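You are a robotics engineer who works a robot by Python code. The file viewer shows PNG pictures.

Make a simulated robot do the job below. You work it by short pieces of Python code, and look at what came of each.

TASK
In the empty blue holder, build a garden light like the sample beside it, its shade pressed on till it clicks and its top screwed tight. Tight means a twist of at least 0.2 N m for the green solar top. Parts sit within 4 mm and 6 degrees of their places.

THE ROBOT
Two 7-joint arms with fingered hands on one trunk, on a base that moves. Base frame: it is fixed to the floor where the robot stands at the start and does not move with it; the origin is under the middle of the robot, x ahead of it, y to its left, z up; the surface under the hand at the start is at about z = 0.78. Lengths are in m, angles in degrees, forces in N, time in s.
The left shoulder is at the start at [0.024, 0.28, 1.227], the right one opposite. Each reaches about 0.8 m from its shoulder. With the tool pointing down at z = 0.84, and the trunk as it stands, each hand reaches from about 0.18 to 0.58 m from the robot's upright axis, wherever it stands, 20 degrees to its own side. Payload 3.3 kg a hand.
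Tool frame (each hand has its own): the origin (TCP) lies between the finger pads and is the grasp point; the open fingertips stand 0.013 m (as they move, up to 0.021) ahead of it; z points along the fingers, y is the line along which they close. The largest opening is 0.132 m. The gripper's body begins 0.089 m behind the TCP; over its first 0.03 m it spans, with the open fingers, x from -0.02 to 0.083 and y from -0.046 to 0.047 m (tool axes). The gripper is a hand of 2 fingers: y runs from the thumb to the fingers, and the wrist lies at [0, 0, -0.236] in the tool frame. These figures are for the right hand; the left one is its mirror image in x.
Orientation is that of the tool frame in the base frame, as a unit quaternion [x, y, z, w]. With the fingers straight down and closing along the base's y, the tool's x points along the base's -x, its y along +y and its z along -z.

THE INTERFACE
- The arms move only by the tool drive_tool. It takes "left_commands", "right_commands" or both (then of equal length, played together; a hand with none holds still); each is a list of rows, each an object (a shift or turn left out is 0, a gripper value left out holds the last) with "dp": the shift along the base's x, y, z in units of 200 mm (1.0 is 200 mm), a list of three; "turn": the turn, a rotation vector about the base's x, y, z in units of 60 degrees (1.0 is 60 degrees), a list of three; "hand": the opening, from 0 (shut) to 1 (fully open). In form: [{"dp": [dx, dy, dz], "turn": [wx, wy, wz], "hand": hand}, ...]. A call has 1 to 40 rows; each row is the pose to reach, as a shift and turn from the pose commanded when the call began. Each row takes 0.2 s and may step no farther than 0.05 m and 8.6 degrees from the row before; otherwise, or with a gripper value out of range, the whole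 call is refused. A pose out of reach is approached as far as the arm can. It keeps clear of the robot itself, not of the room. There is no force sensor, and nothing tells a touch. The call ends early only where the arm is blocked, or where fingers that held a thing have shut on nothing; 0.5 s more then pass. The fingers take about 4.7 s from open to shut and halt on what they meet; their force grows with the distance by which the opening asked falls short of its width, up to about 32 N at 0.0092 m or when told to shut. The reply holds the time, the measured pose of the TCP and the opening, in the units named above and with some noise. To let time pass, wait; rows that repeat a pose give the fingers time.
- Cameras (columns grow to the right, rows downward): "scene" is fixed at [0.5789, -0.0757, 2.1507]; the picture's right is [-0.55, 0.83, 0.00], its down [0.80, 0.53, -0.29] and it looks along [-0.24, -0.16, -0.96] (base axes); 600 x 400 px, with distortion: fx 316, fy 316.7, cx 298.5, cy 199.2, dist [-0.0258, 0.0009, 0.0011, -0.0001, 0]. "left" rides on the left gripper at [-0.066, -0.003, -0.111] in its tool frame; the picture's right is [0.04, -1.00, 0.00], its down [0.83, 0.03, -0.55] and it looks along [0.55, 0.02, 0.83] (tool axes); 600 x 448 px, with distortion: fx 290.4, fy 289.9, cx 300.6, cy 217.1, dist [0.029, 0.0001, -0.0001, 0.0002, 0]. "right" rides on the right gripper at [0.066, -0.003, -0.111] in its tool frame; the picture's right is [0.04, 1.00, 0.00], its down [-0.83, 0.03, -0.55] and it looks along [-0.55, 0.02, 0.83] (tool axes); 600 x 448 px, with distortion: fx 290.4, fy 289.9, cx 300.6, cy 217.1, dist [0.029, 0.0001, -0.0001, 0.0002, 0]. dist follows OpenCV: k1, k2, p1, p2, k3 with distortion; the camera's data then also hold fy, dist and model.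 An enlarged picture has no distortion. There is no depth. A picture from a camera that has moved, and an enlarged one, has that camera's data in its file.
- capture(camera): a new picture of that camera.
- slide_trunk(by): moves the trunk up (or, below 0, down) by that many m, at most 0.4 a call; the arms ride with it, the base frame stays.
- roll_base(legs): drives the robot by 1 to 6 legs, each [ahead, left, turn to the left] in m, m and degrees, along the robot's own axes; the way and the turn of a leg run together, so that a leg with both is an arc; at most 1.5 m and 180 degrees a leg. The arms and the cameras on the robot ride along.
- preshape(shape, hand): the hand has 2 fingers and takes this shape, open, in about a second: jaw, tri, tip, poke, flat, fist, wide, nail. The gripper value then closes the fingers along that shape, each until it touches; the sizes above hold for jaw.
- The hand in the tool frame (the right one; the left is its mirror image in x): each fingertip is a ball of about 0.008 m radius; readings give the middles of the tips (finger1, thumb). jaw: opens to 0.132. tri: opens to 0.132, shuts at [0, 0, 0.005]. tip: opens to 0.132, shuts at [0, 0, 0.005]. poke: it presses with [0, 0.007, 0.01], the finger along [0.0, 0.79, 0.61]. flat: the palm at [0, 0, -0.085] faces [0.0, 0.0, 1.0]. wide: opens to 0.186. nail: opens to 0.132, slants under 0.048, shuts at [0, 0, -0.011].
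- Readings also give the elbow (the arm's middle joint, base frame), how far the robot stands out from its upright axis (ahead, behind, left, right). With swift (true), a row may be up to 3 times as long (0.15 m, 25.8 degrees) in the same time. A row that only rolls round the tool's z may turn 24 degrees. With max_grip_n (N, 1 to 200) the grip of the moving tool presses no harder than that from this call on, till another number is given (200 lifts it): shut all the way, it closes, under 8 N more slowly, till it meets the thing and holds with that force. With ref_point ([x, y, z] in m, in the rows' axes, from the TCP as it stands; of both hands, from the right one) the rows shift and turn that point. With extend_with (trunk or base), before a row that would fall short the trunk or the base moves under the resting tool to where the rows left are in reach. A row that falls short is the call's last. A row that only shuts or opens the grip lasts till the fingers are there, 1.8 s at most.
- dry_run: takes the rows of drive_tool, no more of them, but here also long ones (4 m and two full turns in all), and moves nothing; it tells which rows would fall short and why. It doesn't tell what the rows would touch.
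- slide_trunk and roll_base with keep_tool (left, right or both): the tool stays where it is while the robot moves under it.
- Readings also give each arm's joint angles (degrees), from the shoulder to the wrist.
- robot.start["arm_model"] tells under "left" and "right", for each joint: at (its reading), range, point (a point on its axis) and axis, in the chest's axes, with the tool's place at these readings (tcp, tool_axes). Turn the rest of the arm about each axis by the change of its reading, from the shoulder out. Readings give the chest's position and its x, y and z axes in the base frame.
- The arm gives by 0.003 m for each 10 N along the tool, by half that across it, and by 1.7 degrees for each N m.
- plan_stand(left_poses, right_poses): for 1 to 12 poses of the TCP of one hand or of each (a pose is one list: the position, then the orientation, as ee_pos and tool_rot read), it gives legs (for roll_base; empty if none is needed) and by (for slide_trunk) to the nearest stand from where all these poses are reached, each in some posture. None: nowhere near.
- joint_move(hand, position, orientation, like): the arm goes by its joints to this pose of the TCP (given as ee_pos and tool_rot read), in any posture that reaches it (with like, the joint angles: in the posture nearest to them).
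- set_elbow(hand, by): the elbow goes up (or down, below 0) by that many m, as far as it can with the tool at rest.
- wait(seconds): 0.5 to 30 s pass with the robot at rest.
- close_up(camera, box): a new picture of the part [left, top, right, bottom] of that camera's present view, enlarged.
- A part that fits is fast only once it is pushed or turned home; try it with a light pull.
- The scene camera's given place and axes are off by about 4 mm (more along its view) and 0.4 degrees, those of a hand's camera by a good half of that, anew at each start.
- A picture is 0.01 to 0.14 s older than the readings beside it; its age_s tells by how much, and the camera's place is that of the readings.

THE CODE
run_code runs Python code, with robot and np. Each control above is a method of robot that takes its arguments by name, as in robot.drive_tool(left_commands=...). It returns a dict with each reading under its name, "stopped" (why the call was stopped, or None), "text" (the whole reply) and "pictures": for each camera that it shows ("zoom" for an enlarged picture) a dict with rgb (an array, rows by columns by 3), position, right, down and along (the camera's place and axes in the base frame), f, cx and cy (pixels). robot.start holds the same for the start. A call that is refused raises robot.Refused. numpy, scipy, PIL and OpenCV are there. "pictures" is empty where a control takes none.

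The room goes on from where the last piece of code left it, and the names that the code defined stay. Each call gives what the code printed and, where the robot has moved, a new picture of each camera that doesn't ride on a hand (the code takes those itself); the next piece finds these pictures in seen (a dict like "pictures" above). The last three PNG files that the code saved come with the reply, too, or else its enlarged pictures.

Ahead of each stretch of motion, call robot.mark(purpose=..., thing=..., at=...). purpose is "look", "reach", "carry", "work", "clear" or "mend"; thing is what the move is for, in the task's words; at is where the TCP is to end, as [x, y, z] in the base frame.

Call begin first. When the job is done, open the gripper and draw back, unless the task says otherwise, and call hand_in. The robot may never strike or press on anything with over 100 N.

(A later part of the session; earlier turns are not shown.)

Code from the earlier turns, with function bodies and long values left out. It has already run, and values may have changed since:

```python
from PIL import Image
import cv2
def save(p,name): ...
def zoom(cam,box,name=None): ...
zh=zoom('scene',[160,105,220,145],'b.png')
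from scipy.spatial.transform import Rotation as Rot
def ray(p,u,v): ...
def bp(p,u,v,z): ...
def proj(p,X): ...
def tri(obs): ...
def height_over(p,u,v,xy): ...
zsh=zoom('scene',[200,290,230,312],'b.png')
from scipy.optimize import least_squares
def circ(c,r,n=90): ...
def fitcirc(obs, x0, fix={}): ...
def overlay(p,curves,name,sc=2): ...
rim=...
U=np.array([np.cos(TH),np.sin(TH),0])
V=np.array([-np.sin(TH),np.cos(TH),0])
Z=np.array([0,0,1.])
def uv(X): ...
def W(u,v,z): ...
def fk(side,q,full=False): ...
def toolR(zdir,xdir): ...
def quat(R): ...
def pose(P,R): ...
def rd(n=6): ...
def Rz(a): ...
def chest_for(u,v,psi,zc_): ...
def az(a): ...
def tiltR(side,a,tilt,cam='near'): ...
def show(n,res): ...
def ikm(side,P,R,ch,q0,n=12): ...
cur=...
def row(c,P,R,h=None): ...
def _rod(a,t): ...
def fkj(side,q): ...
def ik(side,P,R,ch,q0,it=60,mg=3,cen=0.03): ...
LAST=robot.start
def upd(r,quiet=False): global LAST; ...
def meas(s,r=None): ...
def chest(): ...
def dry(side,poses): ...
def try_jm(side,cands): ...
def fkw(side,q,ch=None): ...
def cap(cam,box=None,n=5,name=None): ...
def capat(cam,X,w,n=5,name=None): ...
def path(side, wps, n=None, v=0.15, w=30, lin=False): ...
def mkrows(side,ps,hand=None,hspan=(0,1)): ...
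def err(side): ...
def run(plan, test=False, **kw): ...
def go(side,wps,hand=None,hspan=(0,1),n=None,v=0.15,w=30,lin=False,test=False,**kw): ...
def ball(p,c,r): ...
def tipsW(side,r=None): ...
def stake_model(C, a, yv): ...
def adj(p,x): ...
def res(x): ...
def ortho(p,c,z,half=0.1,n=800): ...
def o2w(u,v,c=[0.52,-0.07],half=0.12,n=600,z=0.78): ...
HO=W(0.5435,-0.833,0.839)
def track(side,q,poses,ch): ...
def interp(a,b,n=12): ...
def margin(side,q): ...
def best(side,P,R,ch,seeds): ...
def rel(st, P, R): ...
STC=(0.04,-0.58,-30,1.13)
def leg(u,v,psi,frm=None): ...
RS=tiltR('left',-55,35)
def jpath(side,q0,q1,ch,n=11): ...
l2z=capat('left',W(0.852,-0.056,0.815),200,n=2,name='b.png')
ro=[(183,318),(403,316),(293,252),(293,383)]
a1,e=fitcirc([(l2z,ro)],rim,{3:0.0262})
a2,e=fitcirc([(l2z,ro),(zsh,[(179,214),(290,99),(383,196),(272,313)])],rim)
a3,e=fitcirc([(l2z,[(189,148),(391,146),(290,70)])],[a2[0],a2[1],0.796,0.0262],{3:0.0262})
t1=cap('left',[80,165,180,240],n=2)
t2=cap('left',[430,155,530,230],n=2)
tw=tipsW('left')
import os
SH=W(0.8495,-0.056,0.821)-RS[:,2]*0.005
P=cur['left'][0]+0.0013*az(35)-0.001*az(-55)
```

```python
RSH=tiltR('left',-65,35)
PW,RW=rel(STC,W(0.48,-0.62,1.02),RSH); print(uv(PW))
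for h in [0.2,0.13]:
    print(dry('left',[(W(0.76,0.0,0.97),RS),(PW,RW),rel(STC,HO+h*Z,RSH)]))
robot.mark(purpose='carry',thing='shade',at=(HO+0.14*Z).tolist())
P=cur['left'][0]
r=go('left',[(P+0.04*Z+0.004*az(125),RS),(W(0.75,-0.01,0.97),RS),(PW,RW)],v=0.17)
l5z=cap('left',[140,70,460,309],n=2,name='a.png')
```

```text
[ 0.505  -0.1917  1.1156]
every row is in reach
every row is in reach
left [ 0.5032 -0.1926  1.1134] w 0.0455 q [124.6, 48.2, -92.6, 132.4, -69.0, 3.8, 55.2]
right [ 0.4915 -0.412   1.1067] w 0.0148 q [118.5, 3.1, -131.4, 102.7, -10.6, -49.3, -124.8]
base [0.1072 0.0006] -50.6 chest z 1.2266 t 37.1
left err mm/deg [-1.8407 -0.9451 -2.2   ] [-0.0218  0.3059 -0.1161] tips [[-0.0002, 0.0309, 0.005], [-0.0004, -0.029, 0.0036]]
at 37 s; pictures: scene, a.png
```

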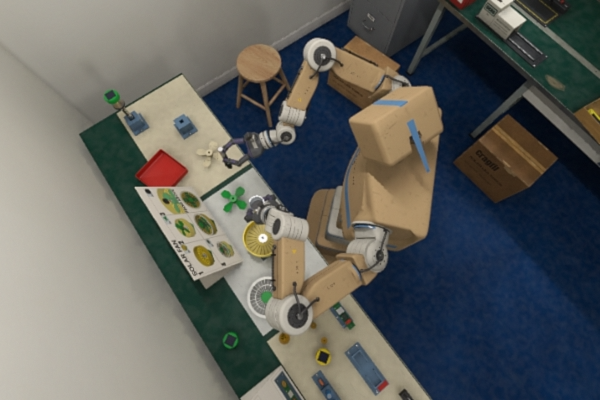

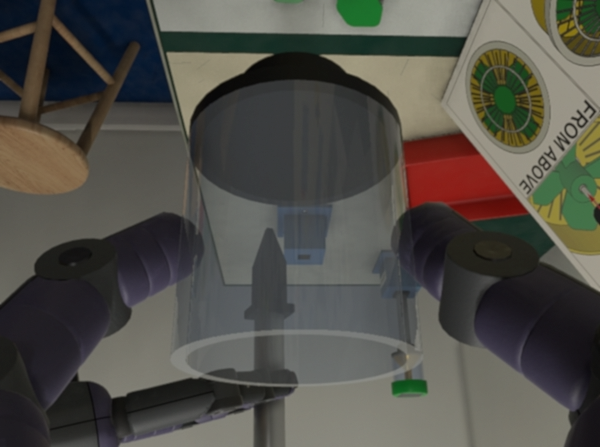

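```python
robot.mark(purpose='carry',thing='stake of the garden light',at=(HO+0.05*Z).tolist())
lg=leg(*STC[:3]); print(lg)
r=upd(robot.roll_base(legs=[lg]))
if not r['stopped']:
    k1=cap('right',[200,200,400,350],n=2); K1=LAST
    r=upd(robot.slide_trunk(by=-0.097))
for s_ in cur: cur[s_]=meas(s_)
k2=cap('right',[200,230,400,380],n=2,name='a.png'); k2l=capat('left',HO+0.07*Z,260,n=2,name='b.png')
k2s=capat('scene',HO+0.1*Z,90,n=2,name='c.png')
```

```text
[0.325965654300526, -0.4889024875942054, 20.60000000000001]
left [ 0.48   -0.6309  1.1133] w 0.0455 q [124.6, 48.2, -92.6, 132.5, -69.0, 3.7, 55.2]
right [ 0.5433 -0.8411  1.1074] w 0.0148 q [118.5, 3.1, -131.4, 102.7, -10.5, -49.3, -124.8]
base [ 0.0416 -0.5881] -30.1 chest z 1.2259 t 40.9
left [ 0.4797 -0.6292  1.0176] w 0.0455 q [111.3, 47.0, -70.4, 133.7, -83.9, 3.5, 56.2]
right [ 0.5435 -0.8411  1.0107] w 0.0148 q [114.6, 8.2, -122.9, 104.1, -13.7, -51.2, -132.9]
base [ 0.0415 -0.5879] -30.1 chest z 1.1281 t 42.6
at 43 s; pictures: scene, a.png, b.png, c.png
```

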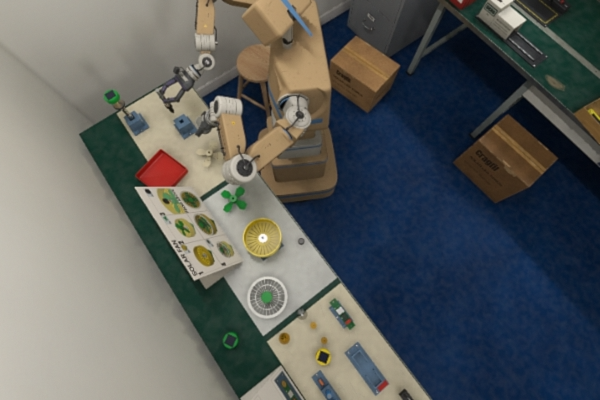

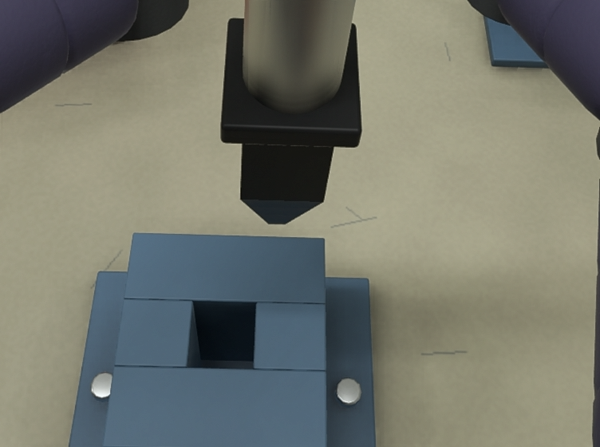

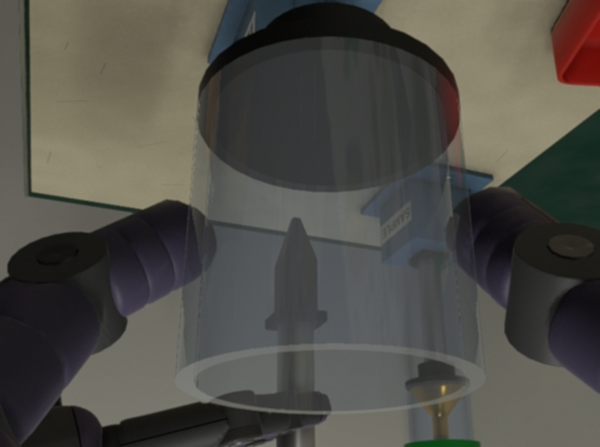

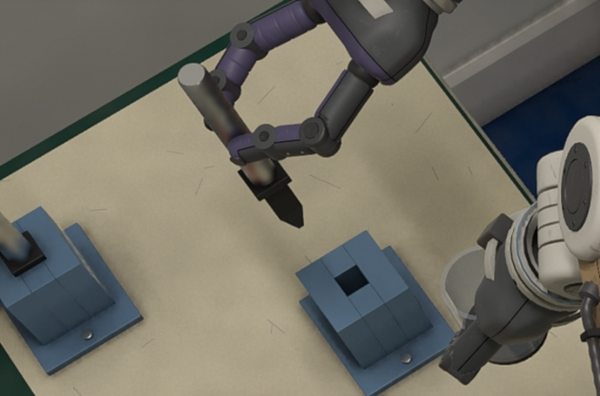

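```python
k2t=cap('right',[250,30,390,135],n=2)
k2s2=capat('scene',HO+0.14*Z,54,n=2)
k2l2=capat('left',meas('right')[0]-0.03*Z,200,n=2)
def big(p,name,sc=2,gain=1.0):
    im=cv2.resize(p['rgb'],None,fx=sc,fy=sc,interpolation=cv2.INTER_CUBIC); im=(255*(im/255.)**(1/gain)).astype(np.uint8); Image.fromarray(im).save(name)
big(k2,'a.png',gain=1.6);big(k2s2,'b.png',gain=1.6)
Image.fromarray(np.hstack([k2t['rgb'][:446],k2l2['rgb'][:446]])).save('c.png')
```

```text
at 43 s; pictures: a.png, b.png, c.png
```

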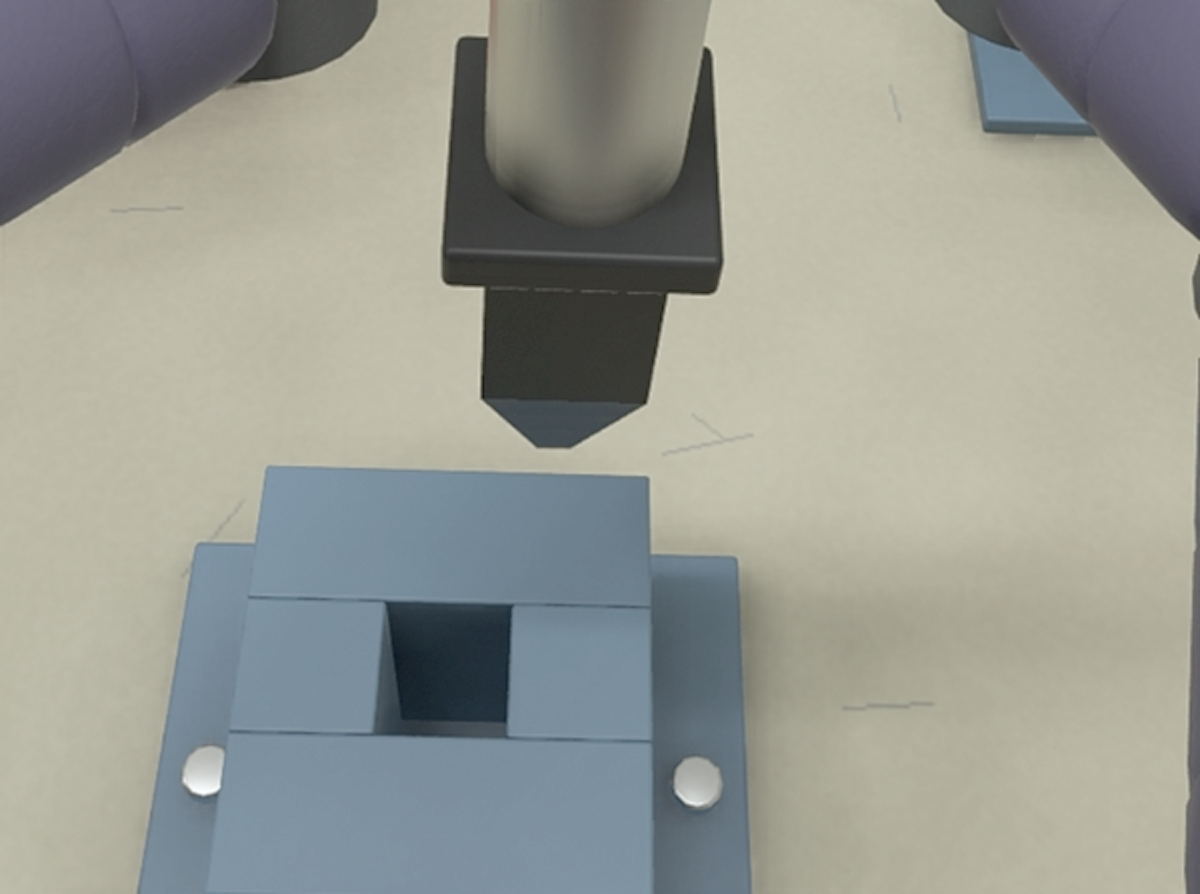

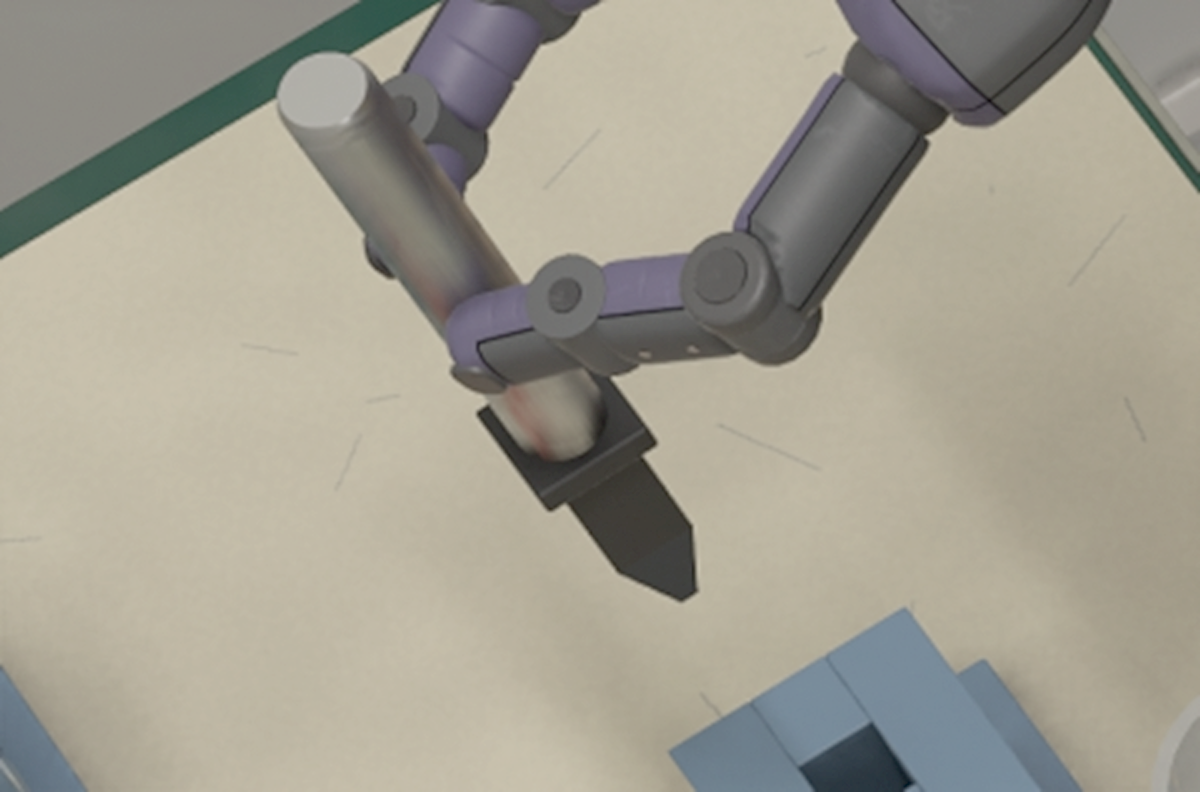

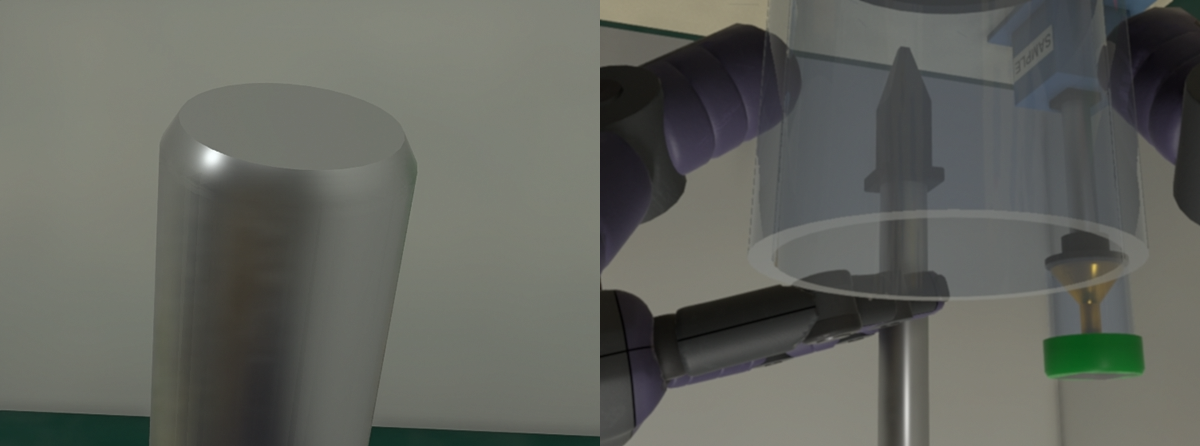

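```python
RT=np.stack([U,V,Z],1)
h2_=lambda u,v:((u+0.5)/2-0.5,(v+0.5)/2-0.5)
D0=dict(hc=13,tc=5,hs=9,ls=28,lt=55,ht=2,lp=108,hb=30,hh=9.4); DS=dict(hc=.4,tc=.5,hs=.3,ls=1,lt=1.5,ht=.5,lp=1.5,hb=.1,hh=.4); DK=list(D0)
def feat(d,k,i,j):
    return {'ct':(i*d['hc'],j*d['hc'],d['tc']),'cb':(i*d['hc'],j*d['hc'],0),'sq':(i*d['hs'],j*d['hs'],-d['ls']),'tip':(i*d['ht'],j*d['ht'],-d['lt']),'top':(0,0,d['lp']),
            'B':(i*d['hb'],j*d['hb'],0),'H':(i*d['hh'],j*d['hh'],0),'S':(i*d['hh'],j*d['hb'],0)}[k]
def fit_stake(obs,S0):
    def unpack(x):
        d={k:D0[k]+x[25+i] for i,k in enumerate(DK)}
        Sp=S0+RT@x[:3]/1000; SR=RT@Rot.from_rotvec(np.radians(x[3:6])).as_matrix()
        Hp=HO+RT@x[6:9]/1000; HR=RT@Rz(x[9])
        return d,Sp,SR,Hp,HR,{'s':x[10:16],'r':np.r_[0,0,0,x[16:19]],'l':x[19:25]}
    def res(x):
        d,Sp,SR,Hp,HR,cams=unpack(x); o=[]
        for c,p,k,i,j,q,sg in obs:
            f=np.array(feat(d,k,i,j))/1000; X=Hp+HR@f if k in 'BHS' else Sp+SR@f
            o.append((proj(adj(p,cams[c]),X)[0]-q)/sg)
        return np.concatenate(o+[x[10:13]/5,x[13:16]/0.4,x[16:19]/0.3,x[19:22]/3,x[22:25]/0.3,x[25:]/np.array([DS[k] for k in DK])])
    s=least_squares(res,np.zeros(25+len(DK))); d,Sp,SR,Hp,HR,cams=unpack(s.x)
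    print('stake',uv(Sp),s.x[3:6],'holder',uv(Hp),s.x[9]); print({k:round(float(v),1) for k,v in d.items()},cams); print(np.round(s.fun[:2*len(obs)],1))
    print('tip',uv(Sp-SR[:,2]*d['lt']/1000))
    return d,Sp,SR,Hp,HR,cams
OH=[('s',zh,'B',-1,-1,(240,86),1),('s',zh,'B',-1,1,(304,174),1),('s',zh,'B',1,1,(196,240),1),('s',zh,'B',1,-1,(132,151),1)]
obs=OH+[('r',k2,k,i,j,h2_(*q),0.7) for k,i,j,q in [('B',1,1,(267,466)),('B',1,-1,(649,477)),('S',1,1,(248,597)),('S',1,-1,(650,607)),('S',-1,1,(229,731)),('S',-1,-1,(652,741)),('H',1,1,(385,601)),('H',1,-1,(513,604)),('H',-1,-1,(507,738)),('H',-1,1,(373,734)),
 ('ct',1,1,(456,36)),('ct',1,-1,(711,47)),('ct',-1,1,(443,248)),('ct',-1,-1,(723,259)),('cb',-1,1,(442,285)),('cb',-1,-1,(717,294)),('sq',-1,1,(481,399)),('sq',-1,-1,(647,404)),('tip',-1,1,(537,447)),('tip',-1,-1,(571,448))]]
obs+=[('r',k2t,'top',0,0,(292,125),2.5)]
obs+=[('s',k2s2,k,i,j,h2_(*q),1) for k,i,j,q in [('cb',1,1,(550,511)),('cb',-1,1,(657,443)),('ct',1,-1,(477,411)),('sq',1,1,(619,572)),('sq',-1,1,(692,525)),('tip',1,1,(682,602)),('tip',-1,1,(698,591)),('top',0,0,(325,90)),('B',-1,-1,(906,607)),('B',1,-1,(668,752)),('H',-1,-1,(872,723)),('H',1,-1,(799,768))]]
obs+=[('l',k2l2,'tip',0,0,(303.5,47),1)]
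F=fit_stake(obs,meas('right')[0]-0.05*Z)
print(uv(meas('right')[0]))
```

```text
stake [ 0.549  -0.8395  0.9584] [1.7748 1.0831 0.4483] holder [ 0.5407 -0.8233  0.8413] -0.2706955736597606
{'hc': 12.7, 'tc': 5.6, 'hs': 8.9, 'ls': 29.4, 'lt': 54.8, 'ht': 2.0, 'lp': 109.4, 'hb': 29.9, 'hh': 9.4} {'s': array([ 1.055 ,  3.0652,  0.4311,  0.1245, -0.0259, -0.1449]), 'r': array([ 0.    ,  0.    ,  0.    ,  0.0175, -0.0259,  0.0411]), 'l': array([ 3.149 , -0.2711,  0.5241, -0.0387, -0.0911,  0.1853])}
[-0.2 -0.  -0.2  0.  -0.6  0.5 -0.1  0.2 -0.1 -0.3  0.2 -0.8 -0.2  0.3  0.2  0.3 -0.6  0.3 -0.6  0.2  0.7 -0.1 -0.1  0.  -0.1 -0.   0.4  0.6  2.
 -1.7 -0.7 -2.1  0.6  2.7 -0.5  1.8  1.3 -0.8 -1.3 -0.6 -0.4 -0.5 -0.  -0.4 -0.2  0.2 -0.5  0.2 -0.6  0.2  0.4  0.5  1.3  0.3 -0.6 -0.4  0.1  0.1
  1.  -0.   0.  -0.7  0.4 -0.5 -1.   0.2 -0.1  0.2 -0.1 -0.4  0.3 -0.1 -0.8  0.3  0.2  0. ]
tip [ 0.548  -0.8379  0.9036]
[ 0.5435 -0.8411  1.0107]
at 43 s; pictures: none, as the robot has not moved
```

```python
def tool_for(side,Op,OR,Tp,TR,m=None,c=None):
    # commanded tool pose that takes the held thing from (Op,OR) to (Tp,TR)
    m=m or meas(side); c=c or cur[side]; M=TR@OR.T
    return c[0]+(Tp+M@(m[0]-Op)-m[0]), M@c[1]
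d,Sp,SR,Hp,HR,cams=F
w1=tool_for('right',Sp,SR,Hp+0.075*Z,HR); w2=tool_for('right',Sp,SR,Hp+0.042*Z,HR)
r=go('right',[w1,w2],n=9)
k3=cap('right',[220,240,380,360],n=2); k3s=capat('scene',HO+0.07*Z,60,n=2); k3t=cap('right',[250,30,390,135],n=2,name='c.png')
big(k3,'a.png',gain=1.6);big(k3s,'b.png',gain=1.6)
```

```text
left [ 0.4798 -0.6283  1.0163] w 0.0454 q [111.2, 46.9, -70.5, 133.7, -83.9, 3.4, 56.2]
right [ 0.5348 -0.8222  0.9348] w 0.0148 q [108.1, -0.4, -135.8, 101.7, 1.9, -61.1, -137.5]
base [ 0.0415 -0.5879] -30.1 chest z 1.1281 t 44.9
right err mm/deg [ 0.7     0.9624 -0.729 ] [ 0.0224  0.1234 -0.0188] tips [[0.0003, 0.0158, 0.005], [-0.0001, -0.013, 0.0031]]
at 45 s; pictures: scene, c.png, a.png, b.png
```

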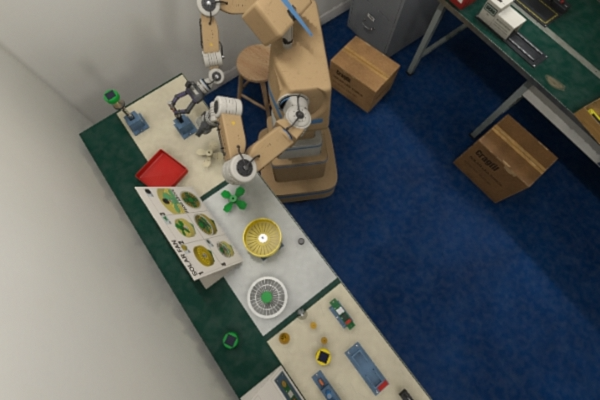

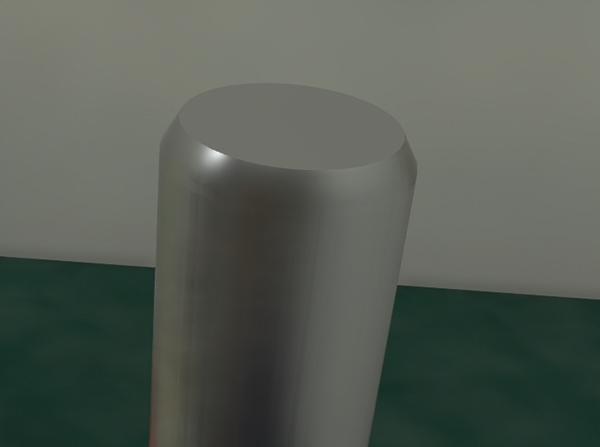

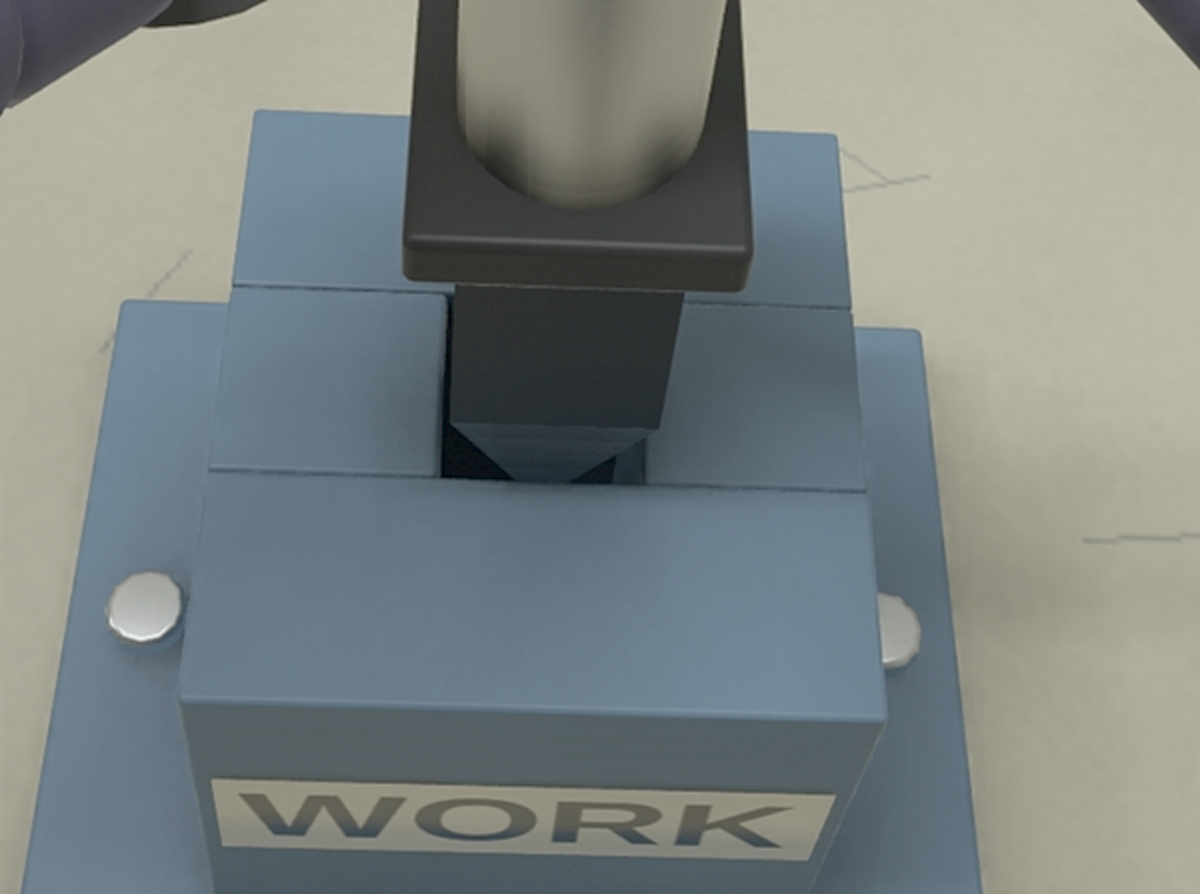

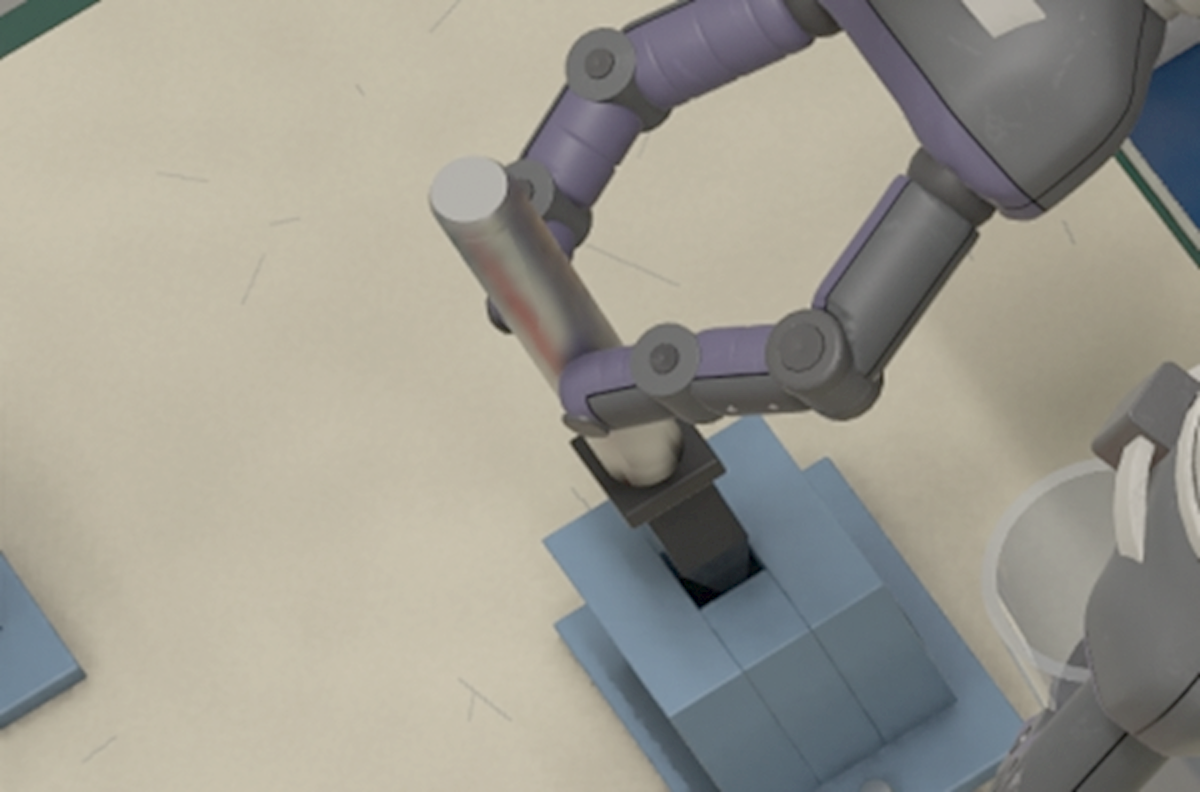

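```python
D0.update(hc=12.7,tc=5.6,hs=8.9,ls=29.4,lt=54.8,lp=109.4)
obs=OH+[('r',k3,k,i,j,h2_(*q),0.8) for k,i,j,q in [('B',1,1,(255,110)),('B',1,-1,(837,133)),('S',1,1,(232,285)),('S',1,-1,(851,308)),('S',-1,1,(209,469)),('S',-1,-1,(867,491)),('H',-1,-1,(646,485)),('H',-1,1,(440,477)),('B',-1,1,(179,699)),('B',-1,-1,(886,721)),
 ('ct',-1,1,(403,237)),('ct',-1,-1,(753,250)),('cb',-1,1,(402,281)),('cb',-1,-1,(747,293)),('sq',-1,1,(450,423)),('sq',-1,-1,(659,429))]]
obs+=[('r',k3t,'top',0,0,(292,125),2.5)]
obs+=[('s',k3s,k,i,j,h2_(*q),1) for k,i,j,q in [('cb',1,1,(633,528)),('cb',-1,1,(725,470)),('ct',1,-1,(570,440)),('top',0,0,(470,188)),('B',1,-1,(543,541)),('B',1,1,(671,715)),('B',-1,1,(883,584)),('H',1,1,(701,608)),('H',-1,1,(766,568))]]
F2=fit_stake(obs,meas('right')[0]-0.05*Z)
d,Sp,SR,Hp,HR,cams=F2
w2=tool_for('right',Sp,SR,Hp-0.001*Z,HR); print(dry('right',[w2]))
```

```text
stake [ 0.5394 -0.8239  0.8826] [-0.0649  0.013  -0.0716] holder [ 0.5409 -0.8234  0.84  ] -0.1653394236807041
{'hc': 12.8, 'tc': 5.9, 'hs': 9.0, 'ls': 29.8, 'lt': 54.8, 'ht': 2.0, 'lp': 109.5, 'hb': 29.9, 'hh': 9.4} {'s': array([ 1.4945,  4.7342,  1.0943,  0.0956, -0.0825, -0.1993]), 'r': array([ 0.    ,  0.    ,  0.    , -0.0847,  0.1682,  0.0606]), 'l': array([-0.,  0., -0.,  0.,  0.,  0.])}
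[-0.3 -0.4 -0.2 -0.6 -0.2  0.   0.2  0.1  0.8 -0.6  0.   0.   0.6  0.7  0.7  0.7 -0.   0.5  0.4  0.2 -1.3 -0.6 -1.6  0.1 -0.2  0.6  0.7 -1.1  0.1
  0.5  1.   0.4  0.7 -0.5 -1.2 -0.5 -0.2 -0.3 -0.2  0.1 -0.1 -0.1  0.4  0.3  1.7  0.3 -0.8 -1.2 -0.2  0.4 -0.2 -0.8 -0.8  0.8  0.7 -0.1 -0.7  0.9
  0.5  0.3]
tip [ 0.5394 -0.824   0.8278]
every row is in reach
at 45 s; pictures: scene
```

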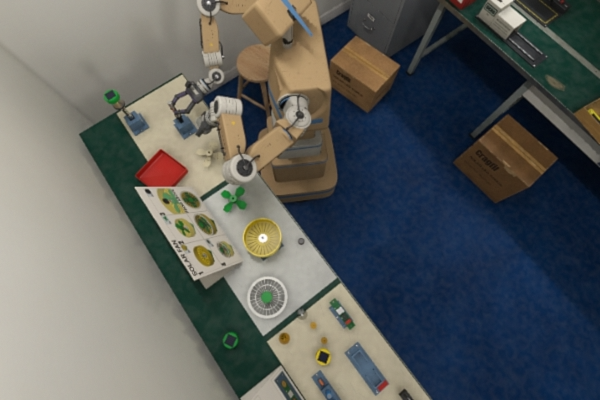

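```python
w1=tool_for('right',Sp,SR,Hp+0.035*Z,HR); w2=tool_for('right',Sp,SR,Hp-0.001*Z,HR)
r=go('right',[w1,w2],n=9)
k4=cap('right',[220,220,380,340],n=2,name='a.png'); k4s=capat('scene',HO+0.05*Z,60,n=2,name='b.png'); k4t=cap('right',[250,30,390,135],n=2,name='c.png')
```

```text
left [ 0.4795 -0.6282  1.0163] w 0.0454 q [111.1, 46.9, -70.5, 133.6, -83.8, 3.3, 56.1]
right [ 0.5348 -0.8233  0.8928] w 0.0157 q [103.6, -5.5, -143.3, 96.1, 9.2, -62.7, -137.4]
base [ 0.0415 -0.5879] -30.1 chest z 1.1282 t 47.1
right err mm/deg [-0.8257 -0.561   0.9133] [ 0.026  -0.0926 -0.3467] tips [[-0.0006, 0.0165, 0.0037], [-0.0001, -0.013, 0.0031]]
at 47 s; pictures: scene, a.png, b.png, c.png
```

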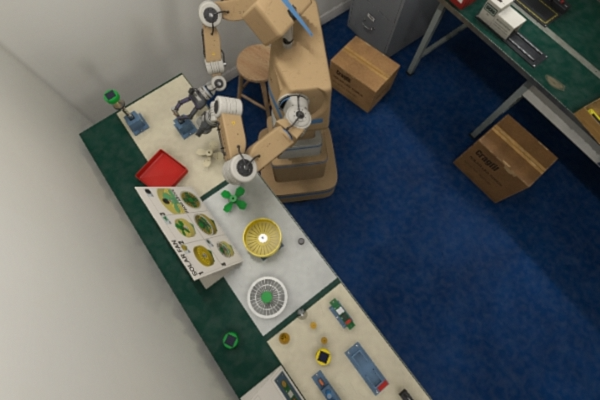

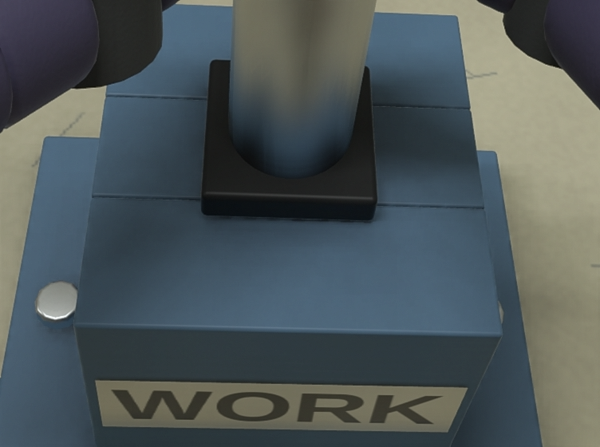

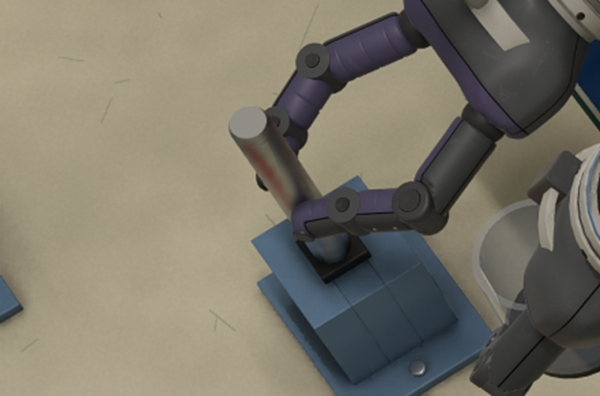

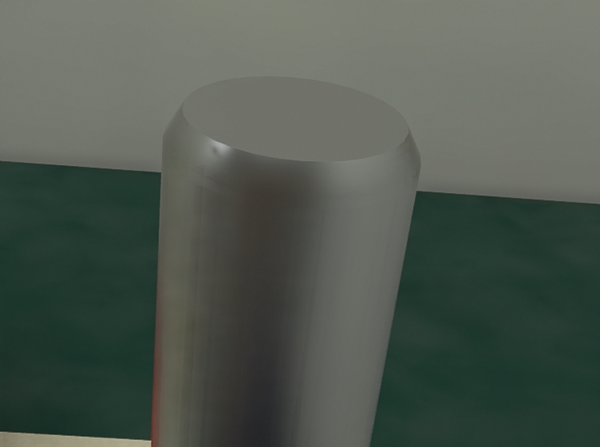

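```python
HP=W(0.5405,-0.8235,0.840); PT=HP+0.1095*Z
P0,R0=cur['right']
RB=tiltR('right',18,75,'far'); PB=W(0.435,-0.862,0.915)
wp=[(P0-0.03*U+0.005*Z,R0),(PB,RB)]
t=dry('right',wp); print(t)
if 'every' in t:
    robot.mark(purpose='clear',thing='stake of the garden light',at=PB.tolist())
    r=run({'right':([cur['right']],0.046)})
    r=go('right',wp,hand=0.07,n=7)
    k5=cap('right',n=2,name='a.png')
```

```text
right hand would fall short: row 2 (row 2: joint 3, 7 at its end (1 is at the shoulder); short by 0.054 m and 12.0 degrees; another posture of the arm reaches the last pose; with extend_with the robot looks for a place from which the rows are in reach)
at 47 s; pictures: scene
```

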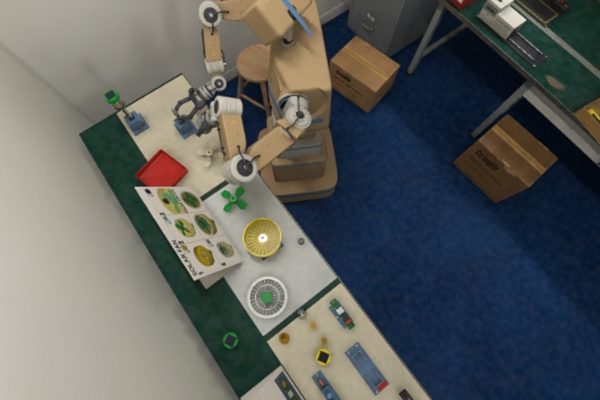

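```python
ok=False
for PB,roll in [(W(0.44,-0.875,0.94),70),(W(0.45,-0.875,0.95),50),(W(0.45,-0.86,0.95),30)]:
    RB=tiltR('right',0,72,'far')@Rz(roll)
    wp=[(P0-0.03*U+0.008*Z,R0),(PB,RB)]
    t=dry('right',wp); print(t)
    if 'every' in t: ok=True;break
if ok:
    robot.mark(purpose='clear',thing='stake of the garden light',at=PB.tolist())
    r=run({'right':([cur['right']],0.046)})
    r=go('right',wp,hand=0.06,w=33)
    k5=cap('right',n=2,name='a.png')
```

```text
every row is in reach
left [ 0.4799 -0.6283  1.0163] w 0.0454 q [111.2, 46.9, -70.5, 133.7, -83.9, 3.4, 56.2]
right [ 0.536  -0.8229  0.8902] w 0.0481 q [103.4, -5.6, -143.4, 96.2, 9.2, -62.8, -137.4]
base [ 0.0415 -0.5879] -30.1 chest z 1.128 t 48.2
right err mm/deg [ 0.3975 -0.1207 -1.6867] [-0.0228  0.3192 -0.2001] tips [[0.0, 0.0321, 0.0057], [-0.0005, -0.0318, 0.0047]]
Traceback (most recent call last):
  File "code50", line 10, in <module>
    r=go('right',wp,hand=0.06,w=33)
  File "code25", line 44, in go
    return run({side:(path(side,wps,n,v,w,lin),hand,hspan)},test,**kw)
  File "code25", line 37, in run
    r=upd(robot.drive_tool(**args,**kw))
          ~~~~~~~~~~~~~~~~^^^^^^^^^^^^^
Refused: row 10 steps farther than a row can; nothing moved
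at 48 s; pictures: scene
```

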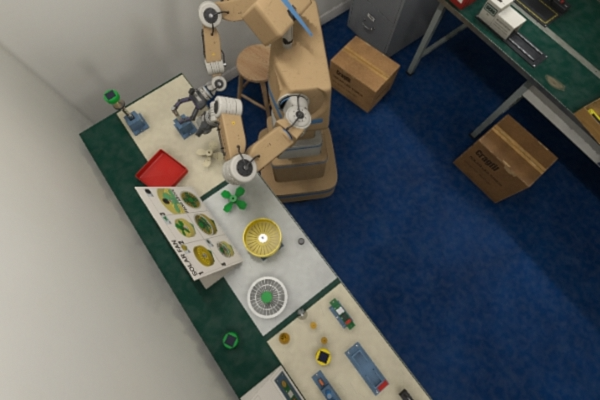

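```python
_path=path
def path(side,wps,n=None,v=0.15,w=30,lin=False):
    ps=_path(side,wps,n,v,w,lin)
    while True:
        al=[cur[side]]+ps
        dm=max(np.linalg.norm(b[0]-a[0]) for a,b in zip(al,al[1:])); am=max(np.degrees(Rot.from_matrix(b[1]@a[1].T).magnitude()) for a,b in zip(al,al[1:]))
        if dm<0.048 and am<8.2: return ps
        ps=_path(side,wps,len(ps)+1,v,w,lin)
m1=cap('left',[220,80,400,214],n=3); m2=cap('left',[220,170,400,304],n=3)
big(m1,'a.png',gain=1.8);big(m2,'b.png',gain=1.5)
sm2=capat('left',W(0.722,-0.982,0.96),110,n=3); big(sm2,'c.png',gain=1.6)
```

```text
at 48 s; pictures: a.png, b.png, c.png
```

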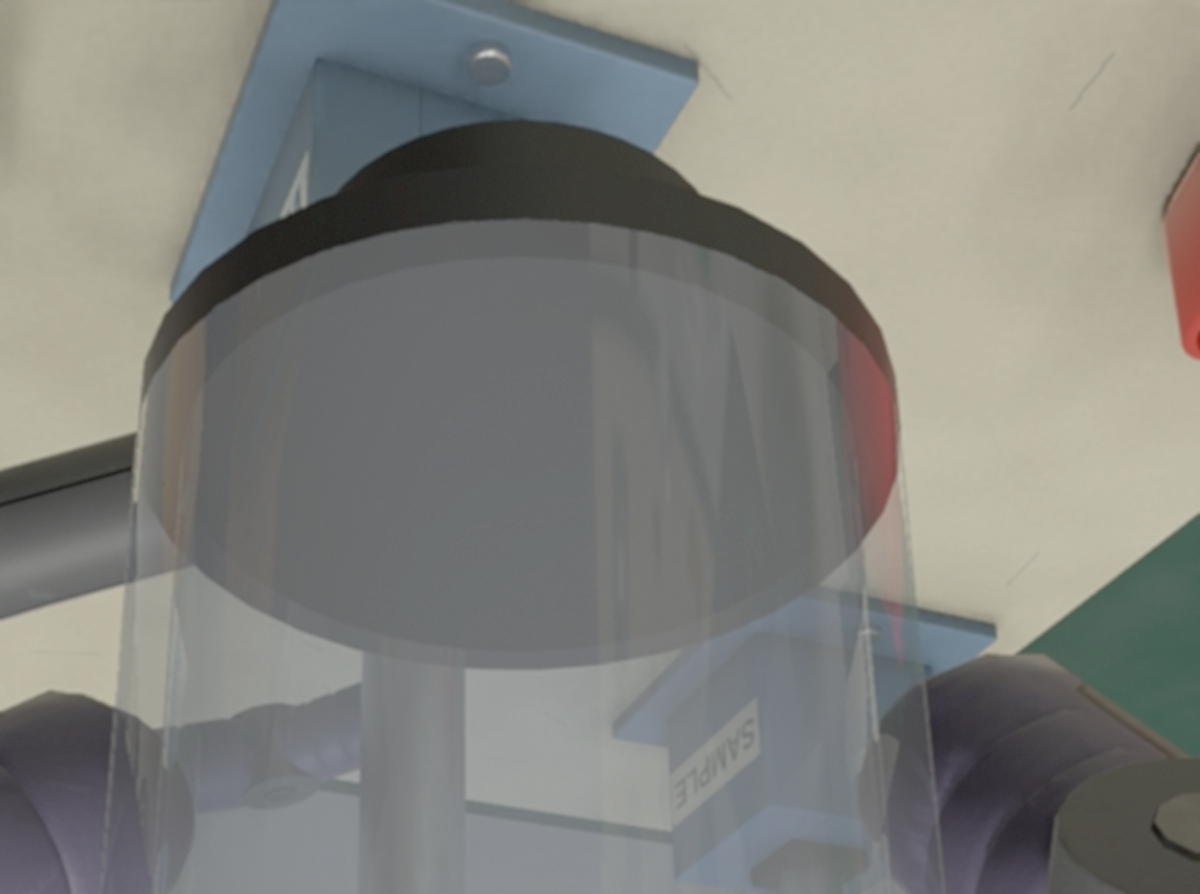

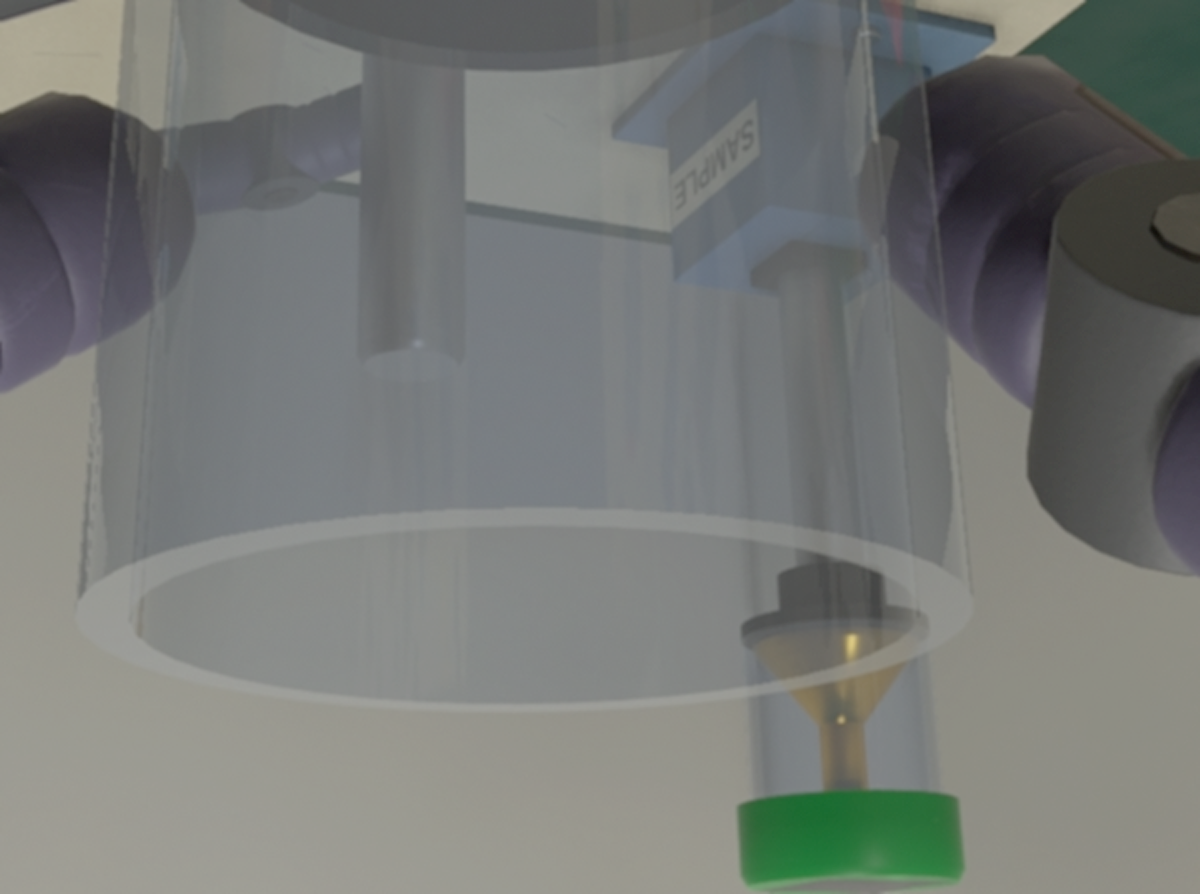

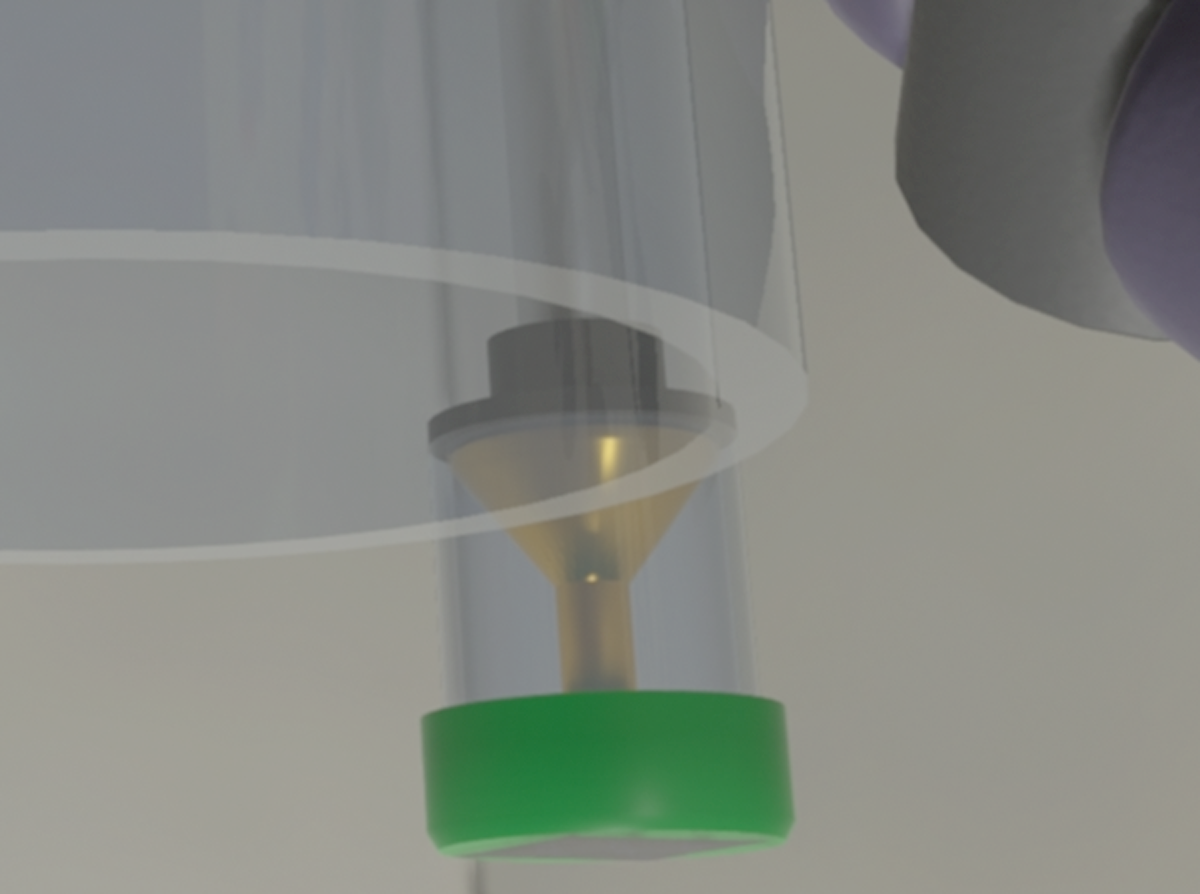

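```python
TT=np.linspace(0,2*np.pi,181)
def ring(P,R,z,r): return P+(R@np.stack([r*np.cos(TT),r*np.sin(TT),np.full(len(TT),z)])).T/1000
def cdist(q,pt):
    a=q[:-1];b=q[1:];e=b-a;t=np.clip(((pt-a)*e).sum(1)/np.maximum((e*e).sum(1),1e-12),0,1);f=a+t[:,None]*e;dd=np.linalg.norm(pt-f,axis=1);i=dd.argmin()
    w=pt-f[i]; return dd[i]*np.sign(e[i,0]*w[1]-e[i,1]*w[0])
def fitgen(par,fun):
    # par: {name:(value,sigma or None)}
    ks=list(par); x0=np.array([par[k][0] for k in ks],float)
    pr=[(i,par[k][1]) for i,k in enumerate(ks) if par[k][1]]
    def res(x):
        return np.concatenate([np.hstack(fun(dict(zip(ks,x0+x)))),[x[i]/s for i,s in pr]])
    s=least_squares(res,np.zeros(len(ks)),diff_step=None)
    sd=np.sqrt(np.diag(np.linalg.pinv(s.jac.T@s.jac))); out=dict(zip(ks,x0+s.x))
    print(' '.join('%s=%.2f(%.2f)'%(k,out[k],e) for k,e in zip(ks,sd))); n=len(s.fun)-len(pr); print('res',np.round(s.fun[:n],1))
    return out
def frame(o,pre=''):
    return W(o[pre+'u']/1000,o[pre+'v']/1000,o[pre+'z']/1000), RT@Rot.from_rotvec(np.radians([o.get(pre+'a',0),o.get(pre+'b',0),o.get(pre+'c',0)])).as_matrix()
def SHD(o): return dict(fo=(0,o['R']),fi=(0,o['Ri']),pb=(-o['tp'],o['R']),sb=(-o['hs'],o['Rs']),ro=(o['H'],o['R']),ri=(o['H'],o['Ri']))
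def ringres(p,P,R,zr,pts,sg=1,half=True):
    q=proj(p,ring(P,R,*zr)); return [cdist(q,np.array(h2_(*t) if half else t))/sg for t in pts]
LOBS=[(0,'fo',[(140,440),(900,445),(520,219),(520,668),(300,260),(750,267),(290,625),(740,627)]),(0,'fi',[(520,256),(520,654)]),
      (0,'pb',[(520,168),(250,234),(790,237)]),(0,'sb',[(525,120),(345,187),(690,187),(420,137),(630,142)]),
      (1,'ro',[(77,610),(973,602),(525,507),(525,712),(250,531),(800,527),(250,690),(800,686)]),(1,'ri',[(525,526),(525,704),(138,616),(912,610)])]
def f(o):
    P,R=frame(o); return [ringres([m1,m2][i],P,R,SHD(o)[k],pts) for i,k,pts in LOBS]
t=uv(meas('left')[0])*1000
sh=fitgen(dict(u=(t[0],None),v=(t[1],None),z=(t[2]-30,None),a=(0,None),b=(0,None),R=(26.2,0.05),Ri=(23,1),tp=(4,2),hs=(17,2),Rs=(14.8,0.5),H=(52,3)),f); print(t)
def f(o):
    P,R=frame(o); 
    return [ringres(sm2,P,R,zr,pts) for zr,pts in [((0,26.2),[(429,441),(737,432),(585,411)]),((-sh['tp'],26.2),[(428,424),(460,403),(700,394)]),((-o['hs'],o['Rs']),[(487,343),(575,318),(662,336)]),((o['cb'],o['Rc']),[(421,717),(785,705),(600,691)]),((o['ct'],o['Rt']),[(437,850),(787,838),(610,831),(610,861)])]]
sa=fitgen(dict(u=(722,None),v=(-982,None),z=(953,None),hs=(17,3),Rs=(15,2),cb=(45,None),Rc=(30,None),ct=(67,None),Rt=(28.3,1)),f)
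print('post top by left cam',[uv(bp(m2,*h2_(410,366),z)) for z in (0.9495,)],tri([(m2,*h2_(410,366)),(k4s,248,123)]))
```

```text
u=478.05(0.14) v=-627.35(0.31) z=992.67(0.24) a=-0.47(0.10) b=-0.64(0.08) R=26.20(0.05) Ri=22.90(0.09) tp=3.92(0.13) hs=18.64(0.32) Rs=14.74(0.24) H=52.79(0.19)
res [-0.8  0.2  0.5 -0.4  0.7 -0.8  0.3  0.3  1.7  2.6 -0.7  1.  -0.1 -0.2  0.1 -0.4  0.1  0.4  0.1  0.6 -0.2  0.1 -0.3 -0.5 -1.2 -0.8 -0.2  0.5 -1.1
 -1. ]
[ 479.895  -628.2851 1016.3   ]
u=718.20(2.90) v=-983.13(4.71) z=958.72(1.31) hs=18.08(0.36) Rs=15.01(0.29) cb=-6255345.08(16986.45) Rc=50206699.88(2116.39) ct=66.35(0.87) Rt=28.42(0.50)
res [ 1.  -0.  -0.5 -0.7  0.6 -0.7 -0.2  0.1  0.2  3.   3.9 -6.9 -0.   0.1 -0.1 -0. ]
post top by left cam [array([ 0.5421, -0.8364,  0.9495])] (array([ 0.2284, -0.9676,  0.9499]), [0.0017, 0.0017])
at 48 s; pictures: none, as the robot has not moved
```

```python
SP,SRr=frame(sh)
mL=meas('left'); SH_T=(mL[1].T@(SP-mL[0]),mL[1].T@SRr)
hv=tool_for('left',SP,SRr,PT+(0.012+0.0186)*Z,RT)
pr_=path('right',wp,w=33); n=len(pr_)
pl_=[cur['left']]*3+path('left',[(hv[0]+0.008*Z+0.03*az(110),hv[1]),hv],n=n-3)
print(n,len(pl_))
robot.mark(purpose='carry',thing='shade',at=hv[0].tolist())
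r=run({'right':(pr_,0.06),'left':(pl_,)})
if r:
    n1=capat('right',PT+0.015*Z,130,n=3); n2=cap('left',[220,20,400,154],n=3); n3=capat('scene',PT+0.02*Z,50,n=2)
    big(n1,'a.png',gain=1.6);big(n2,'b.png',gain=1.6);big(n3,'c.png',gain=1.4)
```

```text
16 16
left [ 0.543  -0.828   1.0039] w 0.0454 q [115.6, 11.9, -97.0, 78.4, -62.8, 3.4, 36.4]
right [ 0.4395 -0.8752  0.9393] w 0.0595 q [90.6, 31.9, -118.0, 125.3, 18.1, -61.6, -114.4]
base [ 0.0415 -0.5879] -30.1 chest z 1.1294 t 52.4
right err mm/deg [-0.468  -0.1522 -0.7   ] [-0.0589  0.4205 -0.1432] tips [[-0.0003, 0.0386, 0.0042], [0.0, -0.039, 0.0044]]
left err mm/deg [ 0.5701 -2.4711 -1.0999] [ 0.089  -0.2483 -0.0505] tips [[0.0006, 0.0314, 0.0035], [-0.0001, -0.0299, 0.0039]]
at 52 s; pictures: scene, a.png, b.png, c.png
```

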